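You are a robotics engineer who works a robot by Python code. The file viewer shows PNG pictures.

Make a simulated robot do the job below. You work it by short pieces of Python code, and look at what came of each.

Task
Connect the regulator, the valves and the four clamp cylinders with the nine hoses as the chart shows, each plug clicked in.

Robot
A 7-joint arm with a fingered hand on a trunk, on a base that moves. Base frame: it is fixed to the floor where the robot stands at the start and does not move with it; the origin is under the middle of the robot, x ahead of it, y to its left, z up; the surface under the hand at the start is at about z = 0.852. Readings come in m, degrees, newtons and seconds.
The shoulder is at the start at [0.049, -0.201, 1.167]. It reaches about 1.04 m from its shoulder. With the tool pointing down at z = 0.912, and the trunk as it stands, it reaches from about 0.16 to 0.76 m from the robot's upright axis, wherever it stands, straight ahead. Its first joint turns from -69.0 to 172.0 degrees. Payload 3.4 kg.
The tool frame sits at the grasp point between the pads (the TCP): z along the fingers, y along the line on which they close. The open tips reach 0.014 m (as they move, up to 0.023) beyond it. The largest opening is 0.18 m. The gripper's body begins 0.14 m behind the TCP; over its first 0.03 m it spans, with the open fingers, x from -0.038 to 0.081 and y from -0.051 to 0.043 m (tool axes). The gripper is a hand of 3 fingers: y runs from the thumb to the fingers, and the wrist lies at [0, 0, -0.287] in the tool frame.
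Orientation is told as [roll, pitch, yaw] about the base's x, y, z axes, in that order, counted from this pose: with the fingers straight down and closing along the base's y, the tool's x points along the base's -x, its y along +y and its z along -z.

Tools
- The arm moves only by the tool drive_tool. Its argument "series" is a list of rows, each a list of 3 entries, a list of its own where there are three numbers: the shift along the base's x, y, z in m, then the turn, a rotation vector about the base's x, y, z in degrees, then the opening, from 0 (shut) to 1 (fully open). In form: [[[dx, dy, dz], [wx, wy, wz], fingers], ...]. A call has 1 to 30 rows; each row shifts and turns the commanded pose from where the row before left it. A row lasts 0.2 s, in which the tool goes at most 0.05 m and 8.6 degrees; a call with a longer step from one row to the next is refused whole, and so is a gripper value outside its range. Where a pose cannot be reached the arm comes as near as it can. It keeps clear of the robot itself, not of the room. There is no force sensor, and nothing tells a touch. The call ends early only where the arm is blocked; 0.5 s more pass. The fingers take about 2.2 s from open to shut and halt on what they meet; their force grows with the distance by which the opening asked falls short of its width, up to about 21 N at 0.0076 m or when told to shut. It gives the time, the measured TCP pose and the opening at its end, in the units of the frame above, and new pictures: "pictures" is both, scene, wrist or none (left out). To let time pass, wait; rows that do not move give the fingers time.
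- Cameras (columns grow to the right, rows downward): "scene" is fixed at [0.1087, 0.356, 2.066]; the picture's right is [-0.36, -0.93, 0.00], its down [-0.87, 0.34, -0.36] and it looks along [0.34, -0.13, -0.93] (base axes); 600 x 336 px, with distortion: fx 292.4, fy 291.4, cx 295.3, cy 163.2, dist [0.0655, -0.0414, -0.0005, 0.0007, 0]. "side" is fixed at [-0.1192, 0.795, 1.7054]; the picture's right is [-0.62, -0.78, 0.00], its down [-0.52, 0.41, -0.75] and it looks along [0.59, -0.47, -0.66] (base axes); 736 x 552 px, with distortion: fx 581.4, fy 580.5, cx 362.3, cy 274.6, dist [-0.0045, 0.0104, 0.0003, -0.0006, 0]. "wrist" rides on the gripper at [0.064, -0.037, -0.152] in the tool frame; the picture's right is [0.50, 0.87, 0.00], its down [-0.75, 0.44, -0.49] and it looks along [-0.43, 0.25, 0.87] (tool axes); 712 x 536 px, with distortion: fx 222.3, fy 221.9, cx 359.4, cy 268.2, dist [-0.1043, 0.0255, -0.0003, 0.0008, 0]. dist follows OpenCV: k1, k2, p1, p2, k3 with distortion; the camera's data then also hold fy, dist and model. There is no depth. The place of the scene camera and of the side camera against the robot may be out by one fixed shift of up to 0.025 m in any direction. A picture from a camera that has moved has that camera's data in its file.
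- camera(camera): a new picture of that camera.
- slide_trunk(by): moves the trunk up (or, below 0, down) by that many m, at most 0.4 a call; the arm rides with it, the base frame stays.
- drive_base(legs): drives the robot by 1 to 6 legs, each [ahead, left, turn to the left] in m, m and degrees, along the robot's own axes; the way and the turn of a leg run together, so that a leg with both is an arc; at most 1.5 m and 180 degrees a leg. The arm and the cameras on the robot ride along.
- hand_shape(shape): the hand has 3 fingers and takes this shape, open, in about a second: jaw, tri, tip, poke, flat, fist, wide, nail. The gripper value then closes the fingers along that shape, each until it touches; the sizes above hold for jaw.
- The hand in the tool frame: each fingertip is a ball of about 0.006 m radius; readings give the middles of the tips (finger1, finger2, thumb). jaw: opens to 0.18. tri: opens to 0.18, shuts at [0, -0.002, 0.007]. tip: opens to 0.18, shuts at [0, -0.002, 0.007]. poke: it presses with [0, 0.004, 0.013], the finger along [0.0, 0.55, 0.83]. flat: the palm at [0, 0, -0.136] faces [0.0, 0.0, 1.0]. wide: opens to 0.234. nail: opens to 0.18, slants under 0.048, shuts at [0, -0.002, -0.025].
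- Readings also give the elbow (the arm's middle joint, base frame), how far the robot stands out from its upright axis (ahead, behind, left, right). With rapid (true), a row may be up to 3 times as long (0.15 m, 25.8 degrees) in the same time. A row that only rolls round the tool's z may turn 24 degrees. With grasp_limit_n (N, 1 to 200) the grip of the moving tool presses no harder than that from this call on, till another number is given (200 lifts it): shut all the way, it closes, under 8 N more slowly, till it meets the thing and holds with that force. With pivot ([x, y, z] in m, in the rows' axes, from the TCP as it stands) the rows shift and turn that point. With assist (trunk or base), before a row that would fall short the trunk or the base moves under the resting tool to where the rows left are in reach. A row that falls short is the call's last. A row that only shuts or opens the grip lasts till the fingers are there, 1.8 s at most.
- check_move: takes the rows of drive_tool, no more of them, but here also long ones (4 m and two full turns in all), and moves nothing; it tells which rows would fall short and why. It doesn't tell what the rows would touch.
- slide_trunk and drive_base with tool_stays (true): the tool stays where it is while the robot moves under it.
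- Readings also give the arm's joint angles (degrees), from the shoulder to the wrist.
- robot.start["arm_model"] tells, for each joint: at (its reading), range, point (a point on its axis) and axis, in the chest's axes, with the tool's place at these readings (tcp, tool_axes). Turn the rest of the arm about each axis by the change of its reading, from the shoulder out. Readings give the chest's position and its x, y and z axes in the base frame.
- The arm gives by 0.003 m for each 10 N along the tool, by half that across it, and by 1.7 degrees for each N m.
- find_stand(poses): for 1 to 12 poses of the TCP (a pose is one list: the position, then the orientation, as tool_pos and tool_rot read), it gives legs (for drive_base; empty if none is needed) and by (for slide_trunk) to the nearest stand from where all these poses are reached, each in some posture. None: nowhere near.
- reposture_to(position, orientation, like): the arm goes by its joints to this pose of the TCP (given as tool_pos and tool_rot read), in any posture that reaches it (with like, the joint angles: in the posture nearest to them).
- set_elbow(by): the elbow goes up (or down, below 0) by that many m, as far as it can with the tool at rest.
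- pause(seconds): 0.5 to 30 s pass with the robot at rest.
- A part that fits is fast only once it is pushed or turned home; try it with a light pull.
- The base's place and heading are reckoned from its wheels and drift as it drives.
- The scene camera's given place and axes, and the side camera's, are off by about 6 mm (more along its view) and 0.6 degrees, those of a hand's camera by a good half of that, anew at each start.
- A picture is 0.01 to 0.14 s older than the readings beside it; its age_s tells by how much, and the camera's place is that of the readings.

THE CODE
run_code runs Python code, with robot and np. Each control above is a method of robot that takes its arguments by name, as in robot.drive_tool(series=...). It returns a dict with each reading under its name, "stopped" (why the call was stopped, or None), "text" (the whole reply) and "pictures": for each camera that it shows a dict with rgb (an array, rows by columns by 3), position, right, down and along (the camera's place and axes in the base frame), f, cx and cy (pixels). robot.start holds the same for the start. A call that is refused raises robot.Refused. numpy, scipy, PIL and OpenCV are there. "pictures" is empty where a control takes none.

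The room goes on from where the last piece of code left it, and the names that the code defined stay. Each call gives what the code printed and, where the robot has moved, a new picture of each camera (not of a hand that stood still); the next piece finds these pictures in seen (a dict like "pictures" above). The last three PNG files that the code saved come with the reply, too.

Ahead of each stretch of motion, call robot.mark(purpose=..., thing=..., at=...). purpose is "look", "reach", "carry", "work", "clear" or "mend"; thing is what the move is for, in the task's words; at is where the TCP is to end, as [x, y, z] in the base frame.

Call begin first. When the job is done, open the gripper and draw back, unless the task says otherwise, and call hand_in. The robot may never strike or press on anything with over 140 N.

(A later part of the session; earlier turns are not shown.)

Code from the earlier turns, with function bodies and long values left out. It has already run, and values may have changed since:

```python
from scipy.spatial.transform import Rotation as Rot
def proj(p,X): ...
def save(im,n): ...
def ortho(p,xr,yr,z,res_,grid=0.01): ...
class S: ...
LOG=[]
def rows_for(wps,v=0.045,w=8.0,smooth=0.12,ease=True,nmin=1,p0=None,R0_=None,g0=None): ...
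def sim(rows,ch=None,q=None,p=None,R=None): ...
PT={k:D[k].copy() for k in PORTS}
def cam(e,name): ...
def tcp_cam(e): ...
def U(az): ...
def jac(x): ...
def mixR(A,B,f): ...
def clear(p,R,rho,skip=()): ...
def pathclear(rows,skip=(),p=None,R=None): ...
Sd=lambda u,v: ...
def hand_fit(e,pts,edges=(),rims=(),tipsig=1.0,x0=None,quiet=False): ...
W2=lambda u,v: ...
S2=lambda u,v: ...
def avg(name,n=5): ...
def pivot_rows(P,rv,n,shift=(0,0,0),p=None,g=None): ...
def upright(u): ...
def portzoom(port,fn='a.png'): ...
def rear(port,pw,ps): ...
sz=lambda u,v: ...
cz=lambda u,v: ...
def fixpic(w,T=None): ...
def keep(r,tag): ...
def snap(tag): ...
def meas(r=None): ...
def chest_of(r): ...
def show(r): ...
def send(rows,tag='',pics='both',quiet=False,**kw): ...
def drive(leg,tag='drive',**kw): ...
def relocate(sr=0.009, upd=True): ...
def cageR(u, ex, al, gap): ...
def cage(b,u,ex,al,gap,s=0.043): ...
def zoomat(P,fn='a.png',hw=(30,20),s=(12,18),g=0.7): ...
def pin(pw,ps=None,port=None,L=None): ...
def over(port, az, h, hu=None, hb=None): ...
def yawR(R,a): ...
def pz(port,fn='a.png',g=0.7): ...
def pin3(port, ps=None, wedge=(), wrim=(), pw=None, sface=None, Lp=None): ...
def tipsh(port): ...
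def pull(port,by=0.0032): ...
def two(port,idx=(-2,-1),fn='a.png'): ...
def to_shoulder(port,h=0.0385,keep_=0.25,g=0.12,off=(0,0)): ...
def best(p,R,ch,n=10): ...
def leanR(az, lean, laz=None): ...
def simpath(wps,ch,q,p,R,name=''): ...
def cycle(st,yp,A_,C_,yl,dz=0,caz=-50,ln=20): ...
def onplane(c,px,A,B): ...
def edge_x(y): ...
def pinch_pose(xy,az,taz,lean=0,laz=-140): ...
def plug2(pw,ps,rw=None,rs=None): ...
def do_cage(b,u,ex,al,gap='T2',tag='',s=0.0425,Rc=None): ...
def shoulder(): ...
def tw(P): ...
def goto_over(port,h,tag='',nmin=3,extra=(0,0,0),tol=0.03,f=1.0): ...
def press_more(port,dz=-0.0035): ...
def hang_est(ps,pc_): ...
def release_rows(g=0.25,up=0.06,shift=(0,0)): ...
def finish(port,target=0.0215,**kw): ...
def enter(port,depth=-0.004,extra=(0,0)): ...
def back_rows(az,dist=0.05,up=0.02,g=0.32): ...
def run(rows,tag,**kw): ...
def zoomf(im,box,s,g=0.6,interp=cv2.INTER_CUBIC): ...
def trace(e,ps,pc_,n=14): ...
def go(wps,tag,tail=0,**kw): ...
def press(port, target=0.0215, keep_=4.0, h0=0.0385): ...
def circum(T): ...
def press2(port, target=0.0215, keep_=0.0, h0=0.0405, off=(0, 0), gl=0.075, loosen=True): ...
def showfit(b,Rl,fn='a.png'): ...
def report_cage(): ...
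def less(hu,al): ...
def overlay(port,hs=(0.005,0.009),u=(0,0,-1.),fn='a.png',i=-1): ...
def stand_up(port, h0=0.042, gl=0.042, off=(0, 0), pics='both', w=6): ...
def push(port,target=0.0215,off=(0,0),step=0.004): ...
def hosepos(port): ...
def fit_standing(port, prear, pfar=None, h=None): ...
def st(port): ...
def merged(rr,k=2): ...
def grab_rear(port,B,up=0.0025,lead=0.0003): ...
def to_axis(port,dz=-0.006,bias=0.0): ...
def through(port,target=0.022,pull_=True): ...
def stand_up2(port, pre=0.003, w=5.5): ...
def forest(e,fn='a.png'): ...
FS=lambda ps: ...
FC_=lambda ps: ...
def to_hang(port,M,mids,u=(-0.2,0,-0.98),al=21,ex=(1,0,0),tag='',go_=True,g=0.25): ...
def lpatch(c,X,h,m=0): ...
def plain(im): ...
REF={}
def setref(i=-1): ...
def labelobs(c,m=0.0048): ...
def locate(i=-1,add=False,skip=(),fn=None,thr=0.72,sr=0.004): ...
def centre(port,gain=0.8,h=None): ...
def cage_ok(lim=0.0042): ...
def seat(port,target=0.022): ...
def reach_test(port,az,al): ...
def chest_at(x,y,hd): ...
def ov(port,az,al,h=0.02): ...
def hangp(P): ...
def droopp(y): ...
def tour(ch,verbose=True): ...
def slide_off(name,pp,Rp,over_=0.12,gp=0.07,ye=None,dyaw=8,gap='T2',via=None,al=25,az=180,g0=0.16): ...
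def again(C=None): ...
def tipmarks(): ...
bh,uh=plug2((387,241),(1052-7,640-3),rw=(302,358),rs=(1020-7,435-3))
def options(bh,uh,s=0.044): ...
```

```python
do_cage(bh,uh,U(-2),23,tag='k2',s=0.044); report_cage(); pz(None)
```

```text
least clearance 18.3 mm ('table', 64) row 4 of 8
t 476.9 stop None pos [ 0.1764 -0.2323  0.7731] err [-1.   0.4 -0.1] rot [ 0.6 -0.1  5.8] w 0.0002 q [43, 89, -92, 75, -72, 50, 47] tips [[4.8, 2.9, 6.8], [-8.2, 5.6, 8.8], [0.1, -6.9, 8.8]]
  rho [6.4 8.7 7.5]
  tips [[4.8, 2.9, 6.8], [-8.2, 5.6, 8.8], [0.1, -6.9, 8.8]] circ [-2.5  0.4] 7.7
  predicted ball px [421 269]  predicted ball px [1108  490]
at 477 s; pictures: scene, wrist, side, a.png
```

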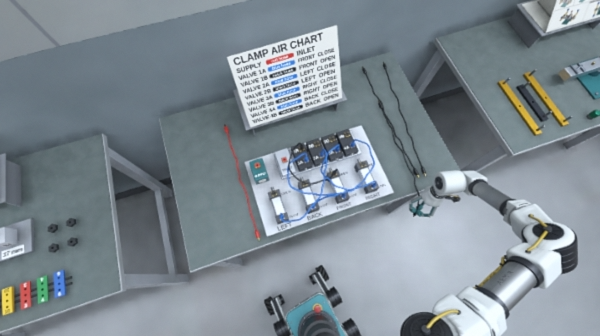

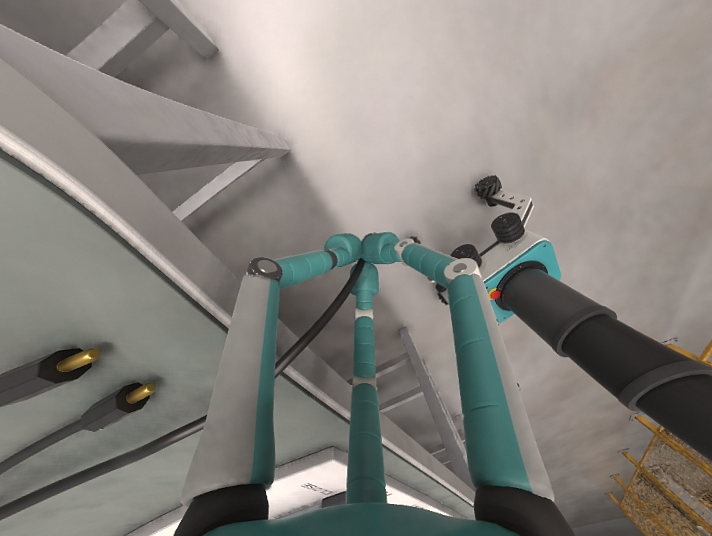

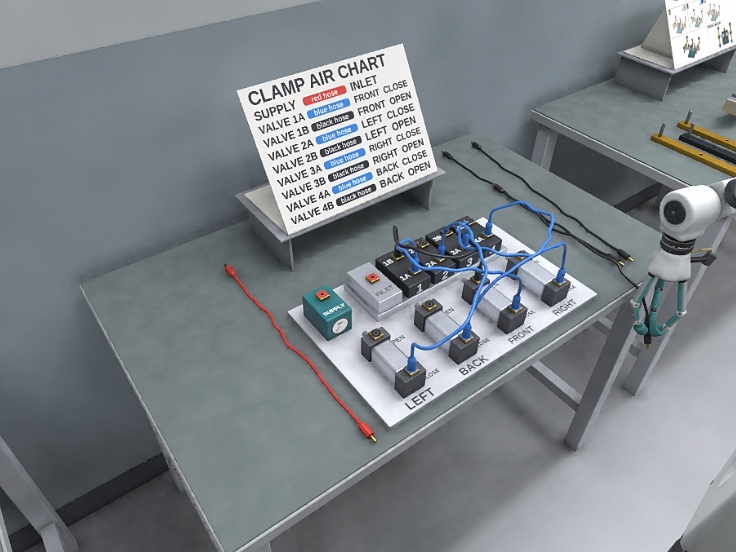

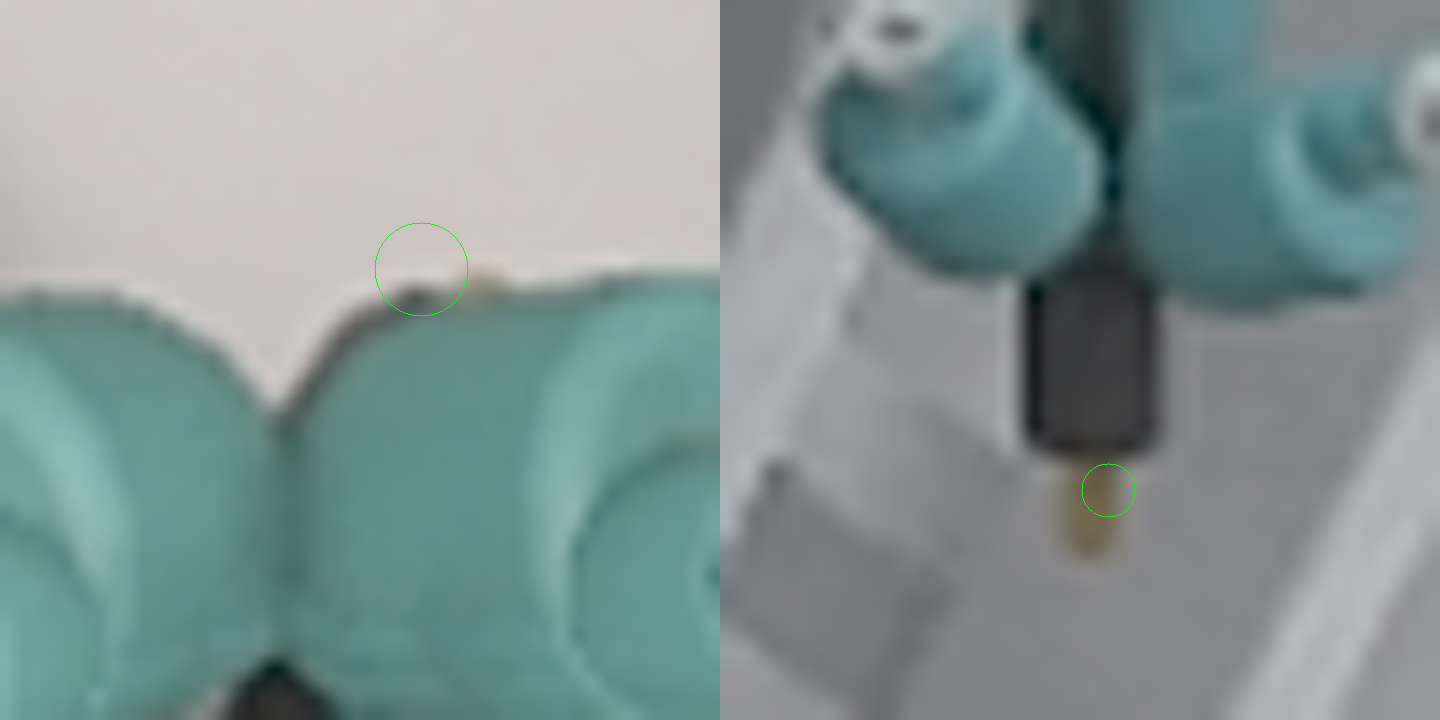

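```python
A=pin((478,312),(1078,530))
e=LOG[-1]
a=ortho(cam(e,'side'),(0.22,0.92),(-0.42,-0.14),0.844,0.0008,grid=0.05); b_=ortho(cam(e,'scene'),(0.22,0.92),(-0.42,-0.14),0.844,0.0008,grid=0.05)
i=[i for i,x in enumerate(LOG) if x['tag']=='dragged k2'][0]; c_=ortho(cam(LOG[i],'wrist'),(0.22,0.92),(-0.42,-0.14),0.844,0.0008,grid=0.05)
i=[i for i,x in enumerate(LOG) if x['tag']=='over arches b4'][0]; d_=ortho(cam(LOG[i],'wrist'),(0.22,0.92),(-0.42,-0.14),0.844,0.0008,grid=0.05)
save(np.hstack([a,b_,c_,d_]),'a.png')
```

```text
hb [ 7.5 10.4 53.7] L 47.4 hu [0.17  0.214 0.962] alpha 15.9 res [[-0.4, 0.4], [0.2, 0.1]] axis [-0.363  0.163 -0.917]
at 477 s; pictures: a.png
```

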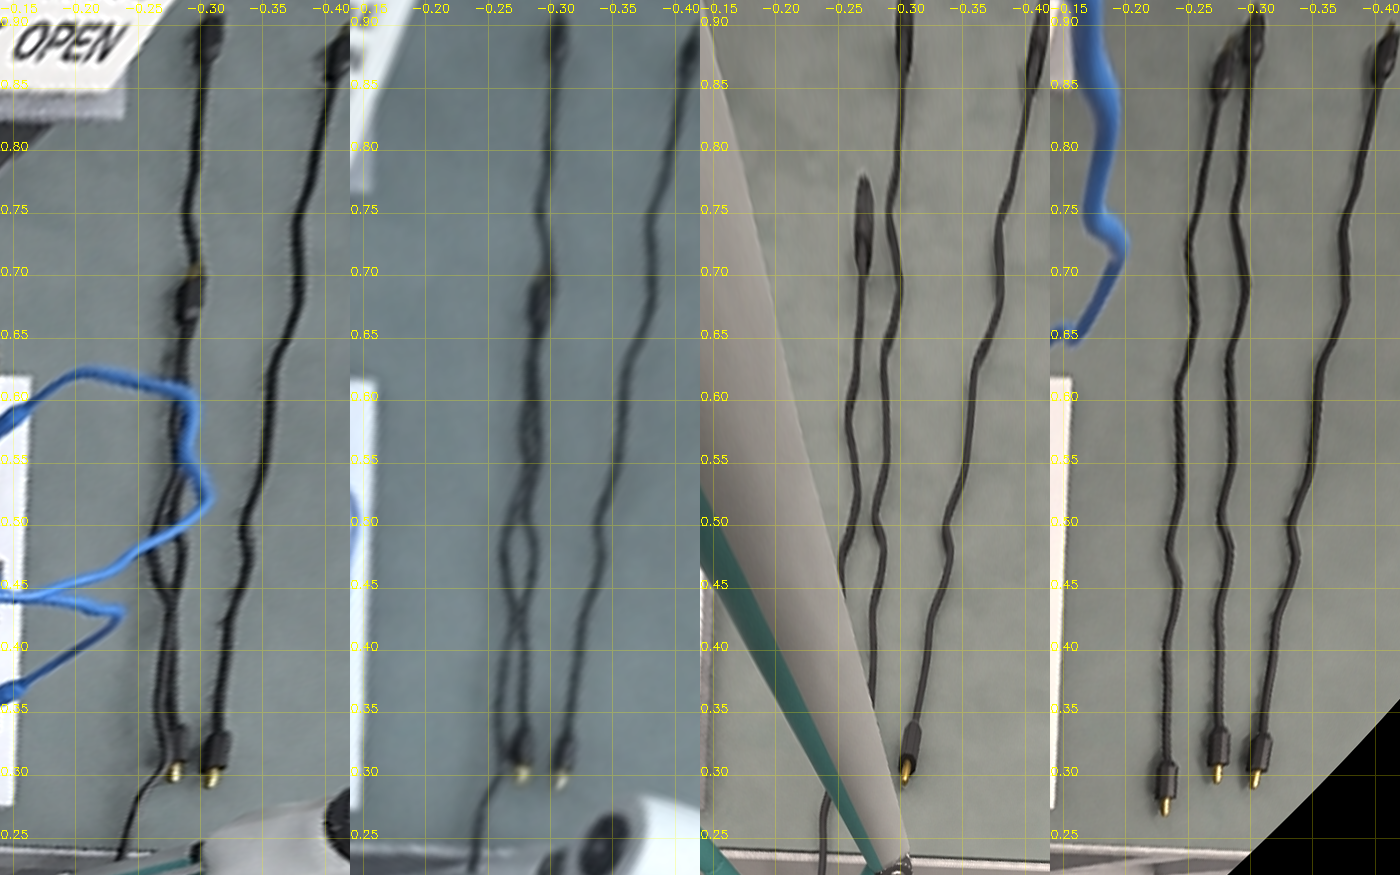

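```python
hu=less(np.array([0.8,0.6,1]),16); hb=np.array([0,0,0.007])+S.L*hu; pI,RI=over('LO',92,0.022,hu=hu,hb=hb); R0=S.R.copy()
Pt=np.array([0.15,-0.215,1.335]); Rt=leanR(-10,15,tw(Pt))
r1=rows_for([((0.16,-0.23,0.90),R0,None,0.035),(Pt,Rt)],smooth=0.08)
wps=[((0.16,-0.05,1.22),leanR(30,6,tw(Pt))),((0.155,0.18,1.13),leanR(70,0)),((0.17,0.345,1.08),leanR(92,0)),((0.33,0.365,1.06),mixR(leanR(92,0),RI,0.5)),(pI+[-0.025,0.015,0.025],RI,None,0.03),(pI,RI,None,0.015)]
r2=rows_for(wps,smooth=0.08,p0=Pt,R0_=Rt); pathclear(r1+r2); print(len(r1),len(r2))
for k in range(len(r1),len(r1)+len(r2)+1,3): sim((r1+r2)[:k])
o=robot.check_move(series=merged(r1+r2)+[[[0,0,-0.04],[0,0,0],S.g]]); print(o['text'][:600])
```

```text
least clearance 25.5 mm ('table', 64) row 0 of 40
15 25
sim n 15 q [ 53. 126. -32. 102. -75. 100.   6.] worst 0.0002 margin 15 elbow [-0.23 -0.18  1.49]
sim n 18 q [ 54. 123. -34. 113. -72.  98.  -0.] worst 0.0002 margin 15 elbow [-0.21 -0.2   1.48]
sim n 21 q [ 47. 113. -30. 125. -72.  96.  -4.] worst 0.0002 margin 15 elbow [-0.15 -0.21  1.45]
sim n 24 q [ -1. 106.  13. 134. -72.  88.  -2.] worst 0.0002 margin 10 elbow [-0.04 -0.21  1.46]
sim n 27 q [-31. 133.  32. 134. -67.  61.  -6.] worst 0.0002 margin 8 elbow [ 0.08 -0.09  1.56]
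sim n 30 q [-58. 147.  58. 123. -74.  66.  -4.] worst 0.0002 margin 0 elbow [0.2  0.01 1.5 ]
sim n 33 q [-66. 147.  57. 100. -65.  66. -30.] worst 0.009 margin 0 elbow [0.22 0.01 1.46]
sim n 36 q [-66. 147.  44.  88. -50.  59. -53.] worst 0.0407 margin 0 elbow [0.22 0.01 1.46]
sim n 39 q [-66. 147.  37.  84. -42.  54. -63.] worst 0.0643 margin 0 elbow [0.22 0.   1.45]
every row is in reach
fingertips at the last pose, as now bent (base frame): [[0.442, 0.329, 0.934], [0.429, 0.324, 0.934], [0.437, 0.338, 0.934]]
at 477 s; pictures: scene, wrist, side
```

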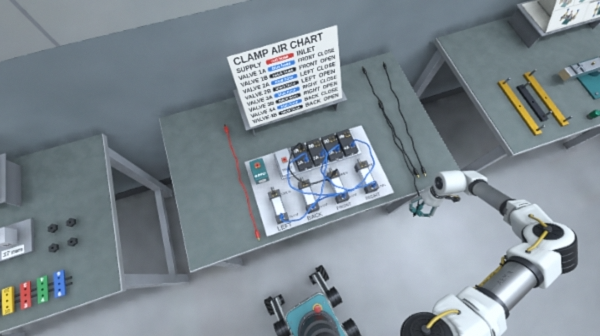

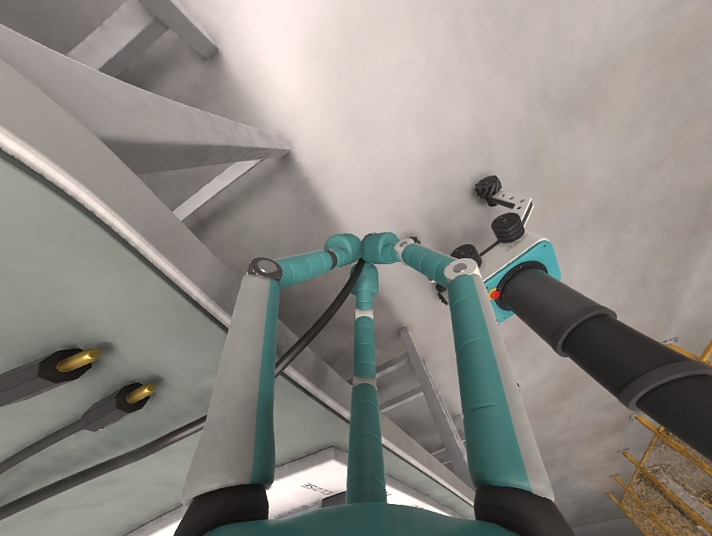

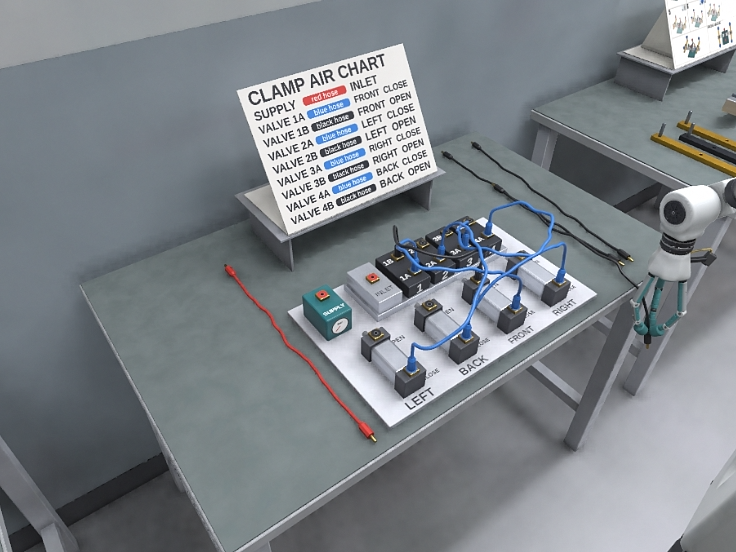

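```python
wps=[((0.17,-0.13,1.10),leanR(25,4,tw(Pt))),((0.18,0.02,1.0),leanR(55,0)),((0.175,0.2,1.0),leanR(80,0)),((0.18,0.345,1.05),leanR(92,0)),((0.33,0.365,1.06),mixR(leanR(92,0),RI,0.5)),(pI+[-0.025,0.015,0.025],RI,None,0.03),(pI,RI,None,0.015)]
r2=rows_for(wps,smooth=0.08,p0=Pt,R0_=Rt); pathclear(r1+r2); print(len(r1),len(r2))
for k in range(len(r1),len(r1)+len(r2)+1,3): sim((r1+r2)[:k])
o=robot.check_move(series=merged(r1+r2)+[[[0,0,-0.04],[0,0,0],S.g]]); print(o['text'][:600]); print({k:v for k,v in o.items() if k not in('text','pictures')})
```

```text
least clearance 25.5 mm ('table', 64) row 0 of 43
15 28
sim n 15 q [ 53. 126. -32. 102. -75. 100.   6.] worst 0.0002 margin 15 elbow [-0.23 -0.18  1.49]
sim n 18 q [ 58. 123. -47. 111. -77.  92.  -2.] worst 0.0002 margin 15 elbow [-0.22 -0.2   1.46]
sim n 21 q [ 58. 117. -61. 117. -82.  81. -12.] worst 0.0002 margin 15 elbow [-0.19 -0.21  1.44]
sim n 24 q [ 53. 104. -63. 125. -90.  78. -15.] worst 0.0002 margin 15 elbow [-0.11 -0.23  1.39]
sim n 27 q [ 53.  84. -61. 131. -98.  87. -11.] worst 0.0002 margin 13 elbow [-0.   -0.21  1.31]
sim n 30 q [  61.   58.  -65.  131. -102.  100.   -6.] worst 0.0002 margin 12 elbow [ 0.13 -0.13  1.24]
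sim n 33 q [ 75.  38. -75. 122. -97. 101.  -2.] worst 0.0002 margin 12 elbow [ 0.22 -0.01  1.27]
sim n 36 q [ 81.  35. -79.  96. -90.  95. -25.] worst 0.0002 margin 12 elbow [0.23 0.   1.3 ]
sim n 39 q [ 79.  32. -81.  74. -86.  93. -44.] worst 0.0002 margin 12 elbow [0.24 0.02 1.28]
sim n 42 q [ 78.  29. -82.  61. -85.  91. -55.] worst 0.0002 margin 12 elbow [0.24 0.04 1.27]
every row is in reach
fingertips at the last pose, as now bent (base frame): [[0.442, 0.329, 0.934], [0.429, 0.324, 0.934], [0.436, 0.338, 0.934]]
{'stopped': None, 'every row is in reach': '', 'fingertips at the last pose, as now bent (base frame)': [[0.442, 0.329, 0.934], [0.429, 0.324, 0.934], [0.436, 0.338, 0.934]]}
at 477 s; pictures: scene, wrist, side
```

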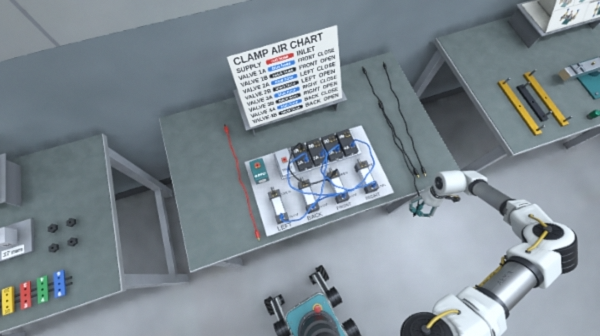

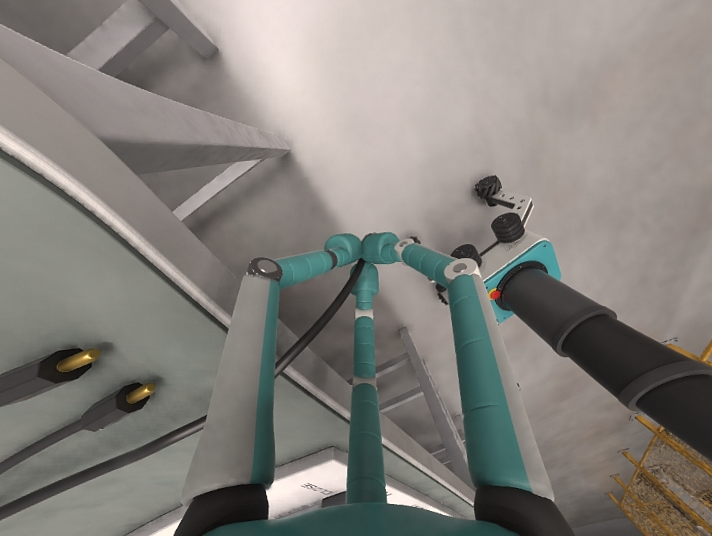

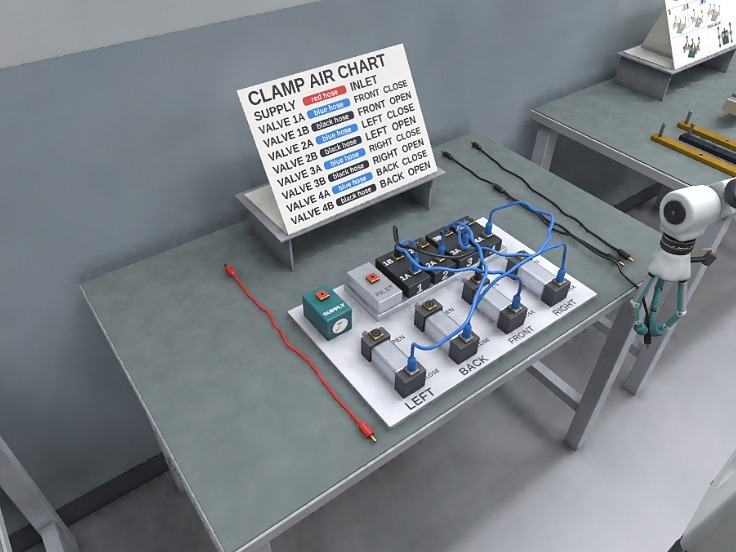

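```python
robot.mark(purpose='carry',thing='black hose to LEFT OPEN',at=pI.tolist())
send(r1,'top k2'); report_cage()
```

```text
t 481.0 stop None pos [ 0.1475 -0.2151  1.3311] err [-2.5 -0.1 -3.9] rot [-8.7 11.6 25.1] w 0.0002 q [54, 127, -33, 103, -74, 100, 6] tips [[4.8, 2.9, 6.8], [-8.5, 5.4, 8.7], [0.1, -5.7, 9.7]]
  tips [[4.8, 2.9, 6.8], [-8.5, 5.4, 8.7], [0.1, -5.7, 9.7]] circ [-2.4  1.2] 7.4
at 481 s; pictures: scene, wrist, side
```

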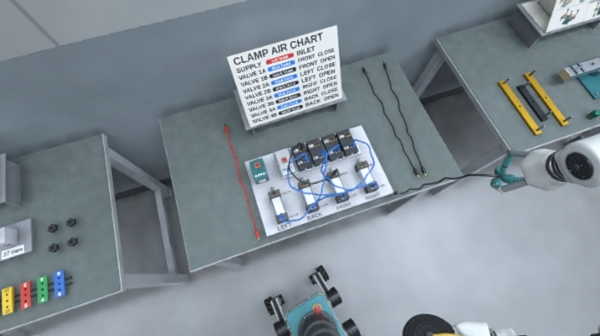

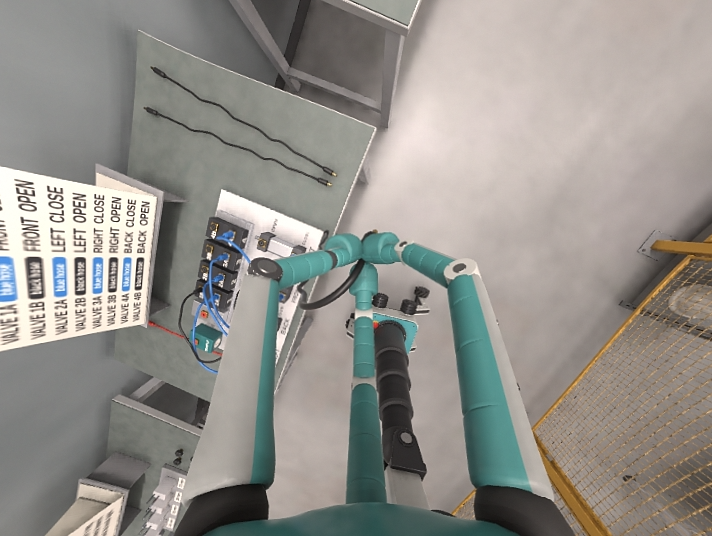

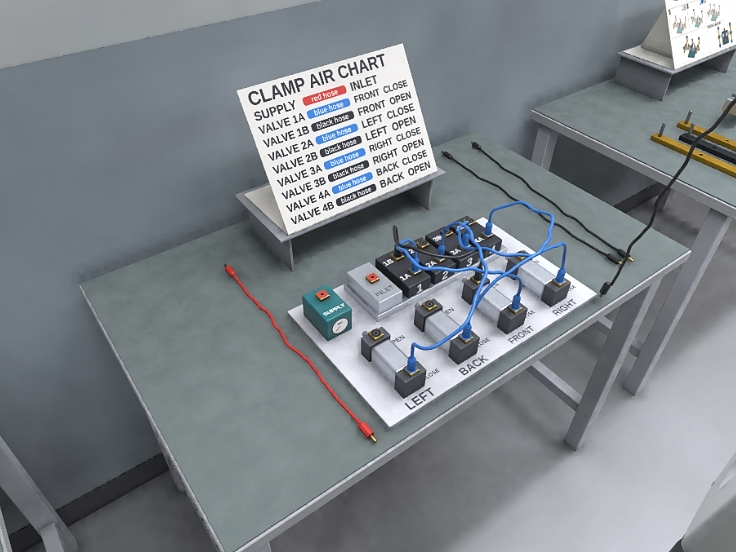

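```python
hang_est((605.5,289),(396,192.3)); e=snap('top k2 b')
A=zoomf(e['pics']['side']['rgb'],(570,240,670,340),6,0.75); B_=zoomf(e['pics']['scene']['rgb'],(380,165,440,225),10,0.75); save(np.hstack([A,B_]),'b.png'); print(edge_x(-0.15))
```

```text
hanging plug middle [ 0.2629 -0.1451  0.8706] [[-1.1, -0.3], [0.5, 0.4]]
0.24239750000000002
at 485 s; pictures: b.png
```

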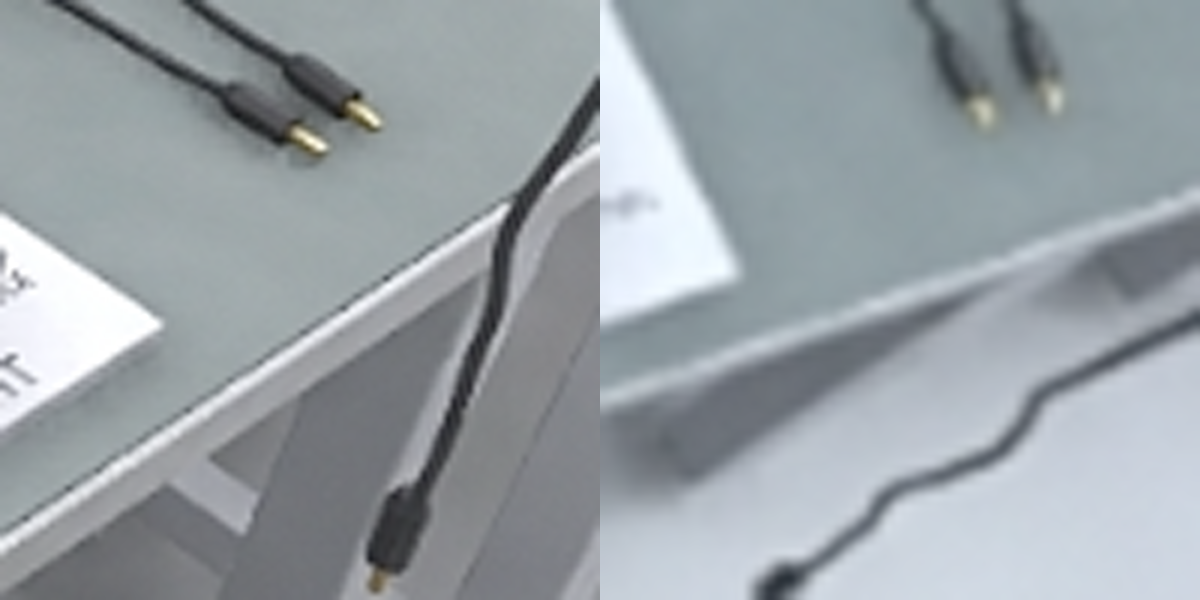

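```python
robot.pause(seconds=3.0); out=[]
for k in range(3):
    e=snap('top k2 c'); out.append(np.vstack([zoomf(e['pics']['side']['rgb'],(580,255,680,355),4,0.75),zoomf(e['pics']['scene']['rgb'],(375,185,425,235),8,0.75)]))
save(np.hstack(out),'a.png')
```

```text
at 493 s; pictures: scene, wrist, side, a.png
```

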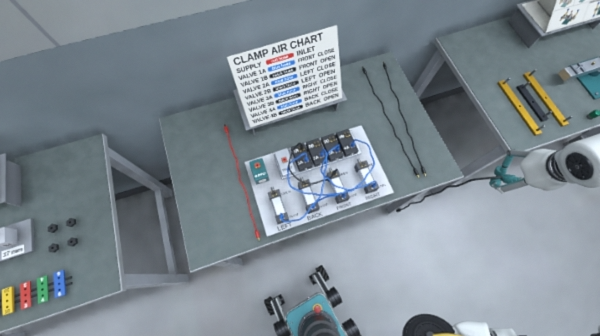

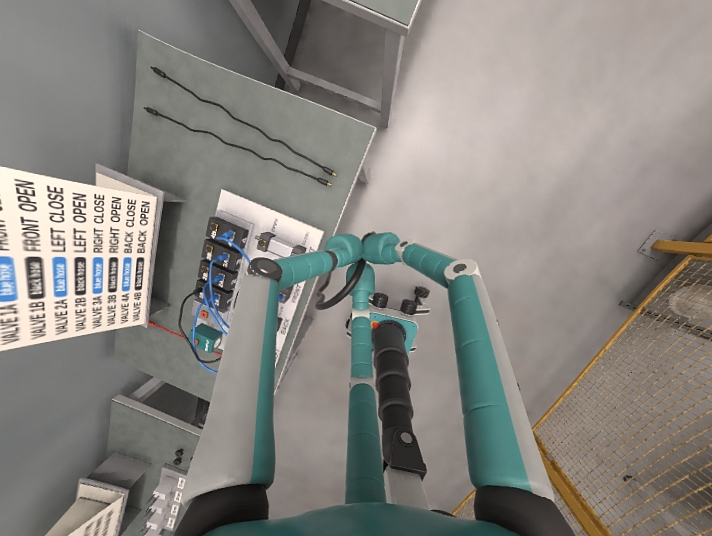

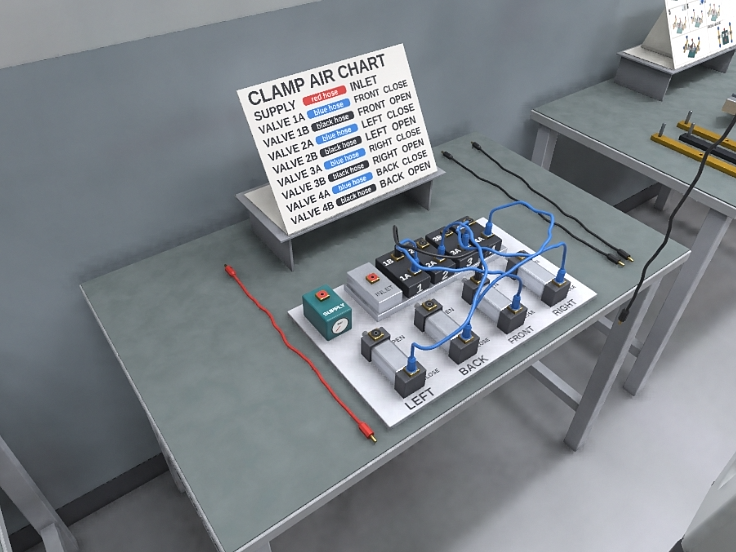

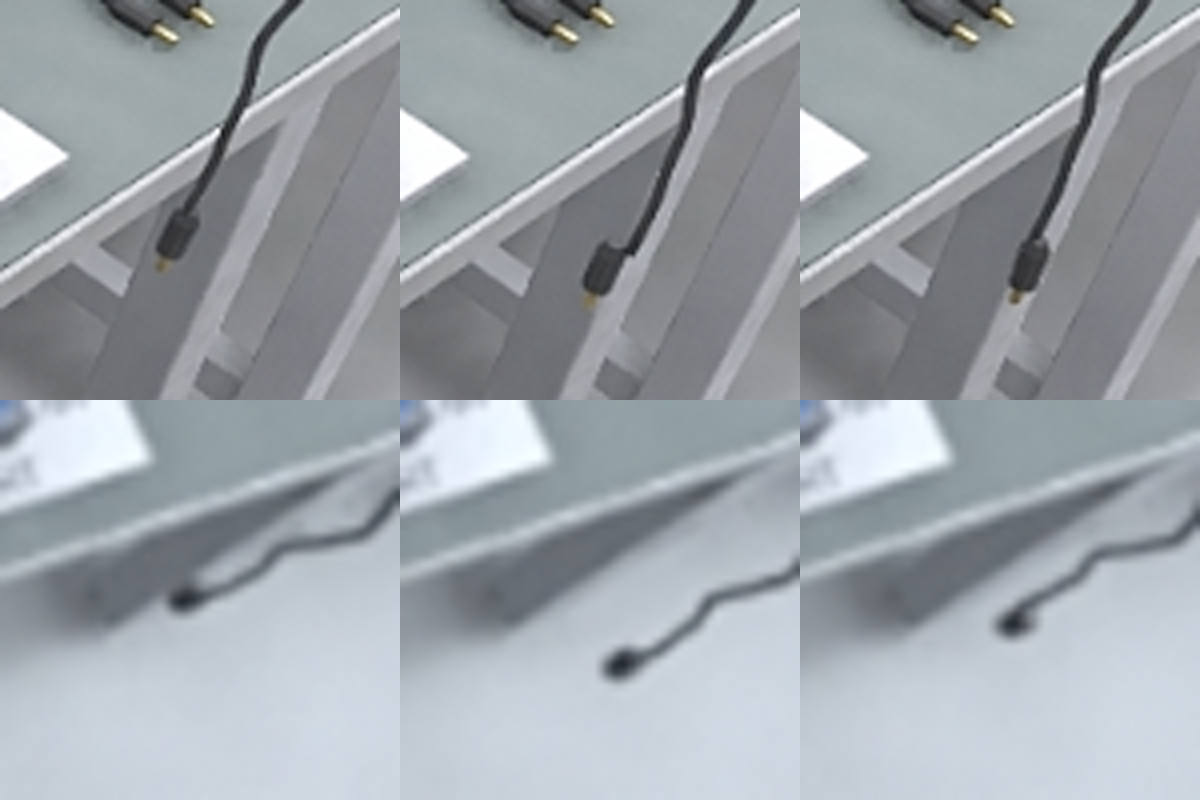

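```python
send(r2+[[[0,0,0],[0,0,0],S.g]],'above LO'); REF.clear(); locate(); setref(); pz('LO'); print((np.array(S.r['fingertips'])*1e3).round(1).tolist())
```

```text
t 503.6 stop None pos [0.4363 0.3314 0.9818] err [-2.9  1.1 -0.6] rot [  1.8 -10.6  26.9] w 0.0002 q [73, 30, -72, 63, -92, 95, -53] tips [[5.4, 3.0, 6.8], [-10.3, 2.7, 8.8], [0.1, -5.7, 9.7]]
  located with SUP INL LO res 0.18 tcp-S.p [-2.4 -0.2  1. ] rot [-0.01  0.03 -0.24]
  label references ['LOo', 'BOo', '1Al', '1Bl', '2Bl', 'inl']
  predicted ball px [448 282]  predicted ball px [1106  477]
[[5.4, 3.0, 6.8], [-10.3, 2.7, 8.8], [0.1, -5.7, 9.7]]
at 504 s; pictures: scene, wrist, side, a.png
```

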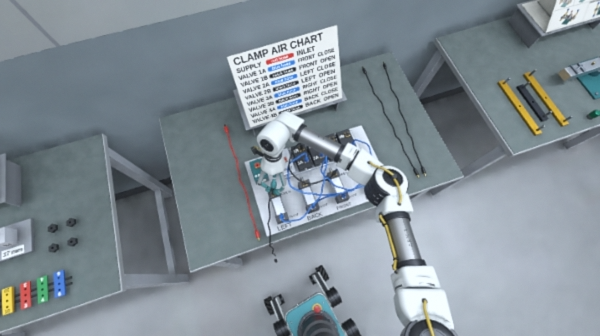

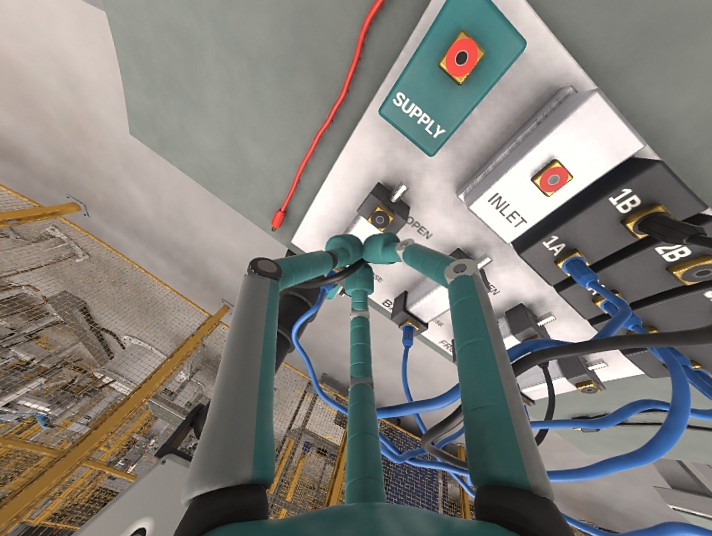

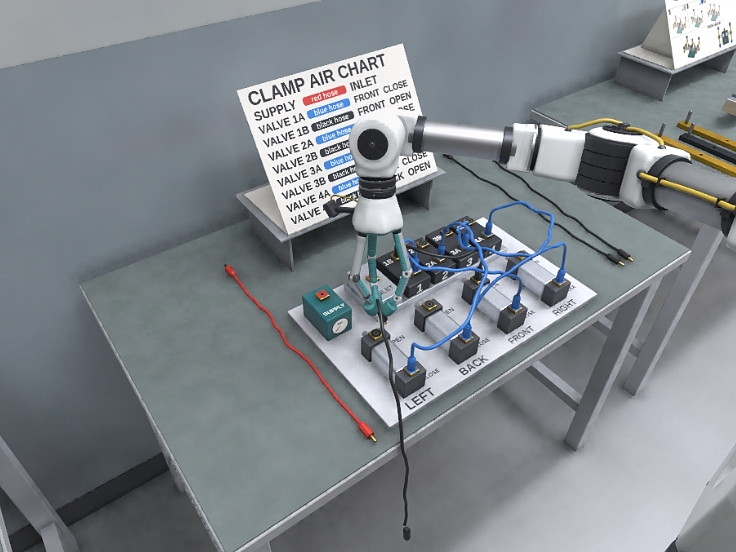

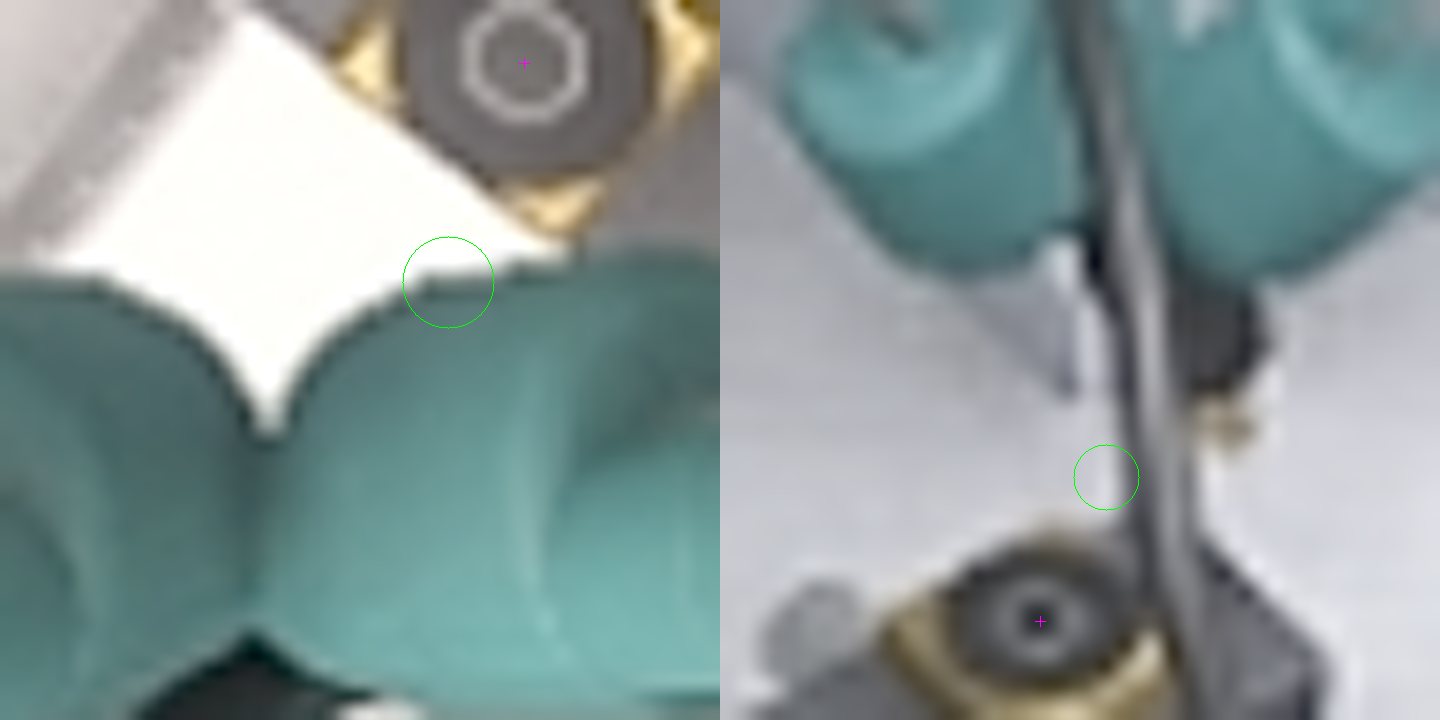

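```python
print(circum(S.r['fingertips'])); hb0=S.hb.copy(); L0=S.L
for L_ in (0.0455,0.0475,0.0495):
    S.hb=hb0.copy(); pin3('LO',ps=(1225,424),Lp=L_)
    e=LOG[-1]; p,R=e['tcp']; B=p+R@S.hb; u=R@S.hu; cs=cam(e,'side')
    print('   side',[((proj(cs,B-s_*u)[0]+.5-S.bx[1][:2])*20+[720,0]).round(0).tolist() for s_ in (0,0.012,0.036)],'wrist',[((proj(e['cam'],B-s_*u)[0]+.5-S.bx[0][:2])*15).round(0).tolist() for s_ in (0,0.012,0.036)])
c=e['cam']; m=proj(c,p+R@[0,0,0.015])[0].astype(int); b_=(int(m[0]-45),int(m[1]-35),int(m[0]+55),int(m[1]+45)); save(zoomf(c['rgb'],b_,10,0.55),'b.png')
```

```text
(array([-0.0024,  0.0018]), np.float64(0.007920608929051382))
  hb [ 1.6 19.7 49.3] L 45.5 alpha 24.0 axis [-0.119 -0.247 -0.962] ball-port [ -9.9 -12.9  26.2] sd [1.2  1.04 1.19] res [-0.0, 0.0, 0.0, 0.0, -0.0]
   side [[1226.0, 424.0], [1194.0, 342.0], [1129.0, 172.0]] wrist [[525.0, 449.0], [466.0, 496.0], [326.0, 605.0]]
  hb [ 3.2 21.2 50.6] L 47.5 alpha 25.4 axis [-0.086 -0.262 -0.961] ball-port [ -8.6 -14.1  24.3] sd [1.17 1.01 1.16] res [-0.0, 0.0, 0.0, -0.0, -0.0]
   side [[1225.0, 424.0], [1195.0, 345.0], [1133.0, 183.0]] wrist [[557.0, 431.0], [494.0, 480.0], [345.0, 593.0]]
  hb [ 4.8 22.7 51.9] L 49.5 alpha 26.7 axis [-0.056 -0.275 -0.96 ] ball-port [ -7.2 -15.3  22.4] sd [1.14 0.98 1.14] res [0.0, 0.0, 0.0, -0.0, -0.0]
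   side [[1225.0, 424.0], [1197.0, 349.0], [1137.0, 193.0]] wrist [[588.0, 415.0], [521.0, 464.0], [365.0, 580.0]]
at 504 s; pictures: b.png
```

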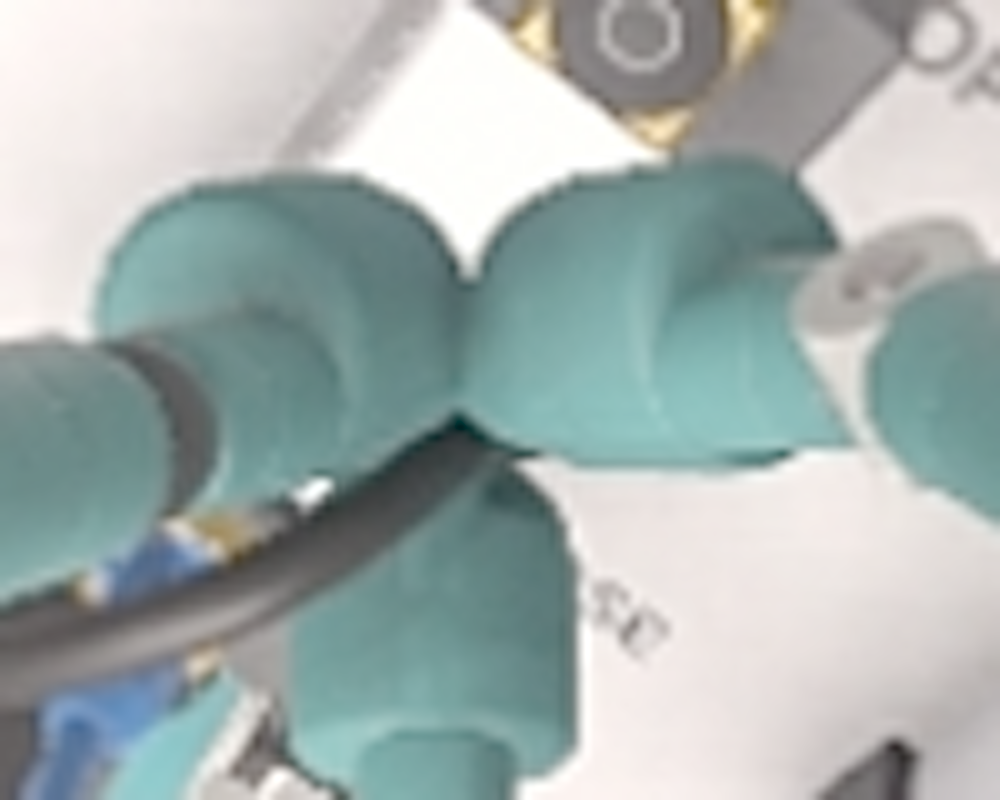

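```python
import inspect
pin3('LO',ps=(1225,424),Lp=0.0475)
pz('LO')
e=LOG[-1]; save(e['pics']['side']['rgb'],'b.png'); save(e['pics']['wrist']['rgb'],'c.png')
```

```text
hb [ 3.2 21.2 50.6] L 47.5 alpha 25.4 axis [-0.086 -0.262 -0.961] ball-port [ -8.6 -14.1  24.3] sd [1.17 1.01 1.16] res [0.0, -0.0, 0.0, 0.0, -0.0]
  predicted ball px [482 341]  predicted ball px [1165  464]
at 504 s; pictures: a.png, b.png, c.png
```

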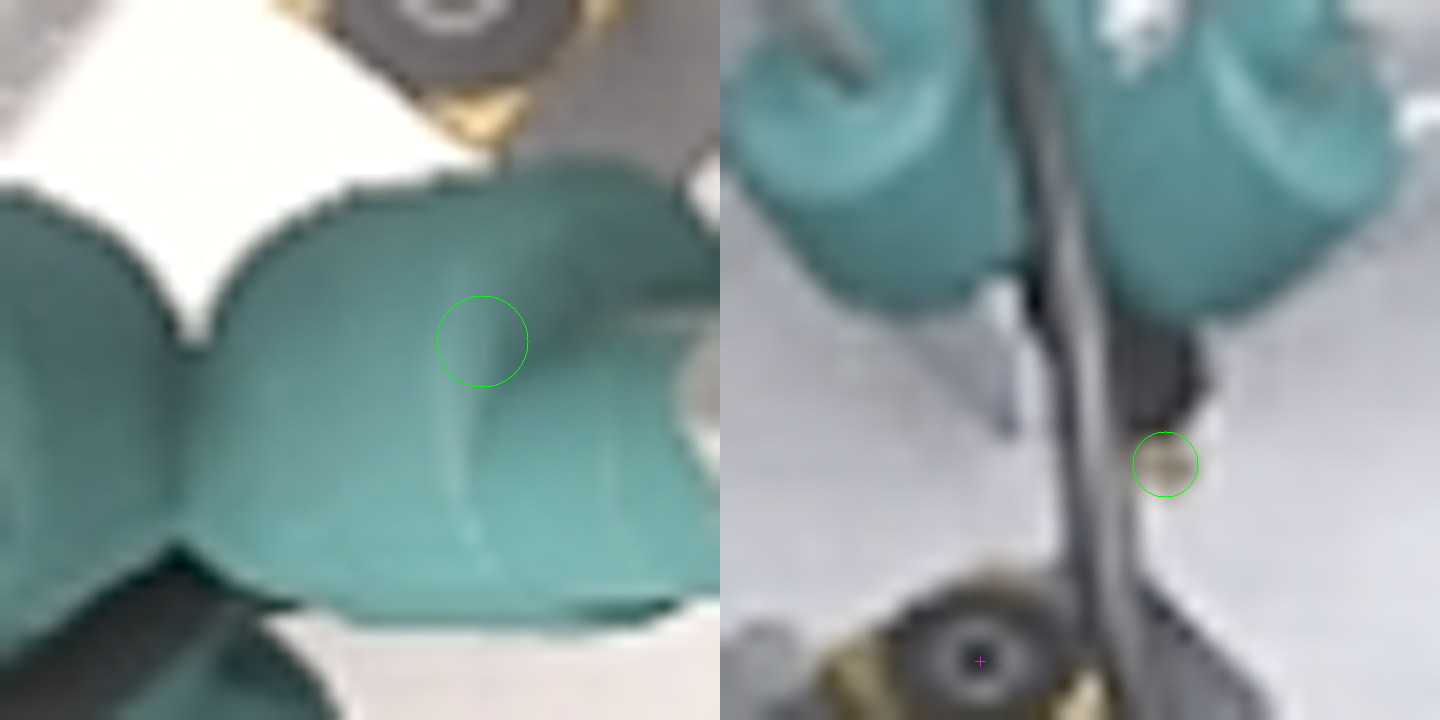

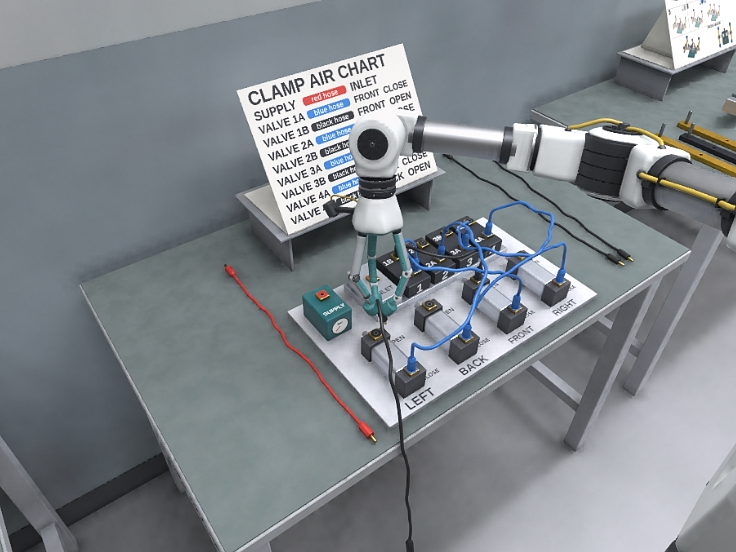

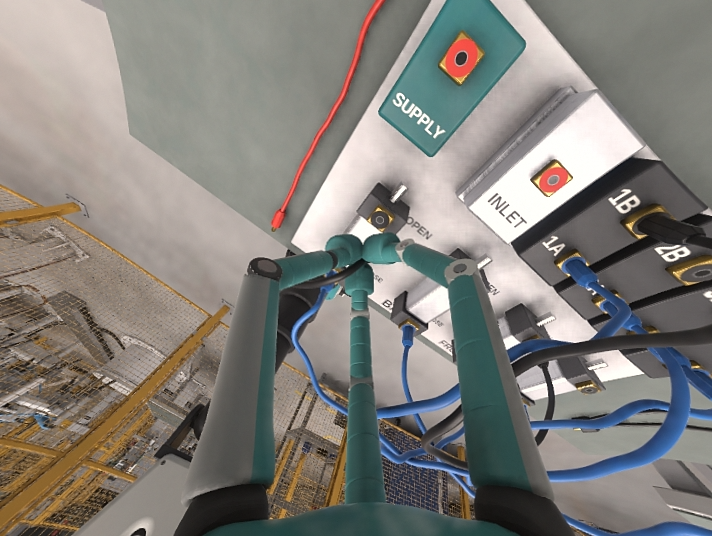

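```python
robot.mark(purpose='carry',thing='black hose plug to LEFT OPEN',at=(PT['LO']+[0,0,0.055]).tolist())
goto_over('LO',0.007,f=0.7)
print((np.array(S.r['fingertips'])*1e3).round(1).tolist())
```

```text
t 505.7 stop None pos [0.4431 0.3347 0.9668] err [ 0.9  0.4 -1.2] rot [  0.2 -15.6  25. ] w 0.0002 q [67, 35, -68, 67, -89, 86, -59] tips [[5.4, 3.0, 6.8], [-10.3, 2.7, 8.8], [0.1, -5.7, 9.7]]
  located with SUP INL BOo 1Al 1Bl inl res 0.26 tcp-S.p [ 1.5  0.4 -1.4] rot [-0.03 -0.09  0.06]
  ball-port [1.6 0.4 5.6] axis [-0.024 -0.08  -0.997]
  predicted ball px [482 341]  predicted ball px [1127  472]
[[5.4, 3.0, 6.8], [-10.3, 2.7, 8.8], [0.1, -5.7, 9.7]]
at 506 s; pictures: scene, wrist, side, a.png
```

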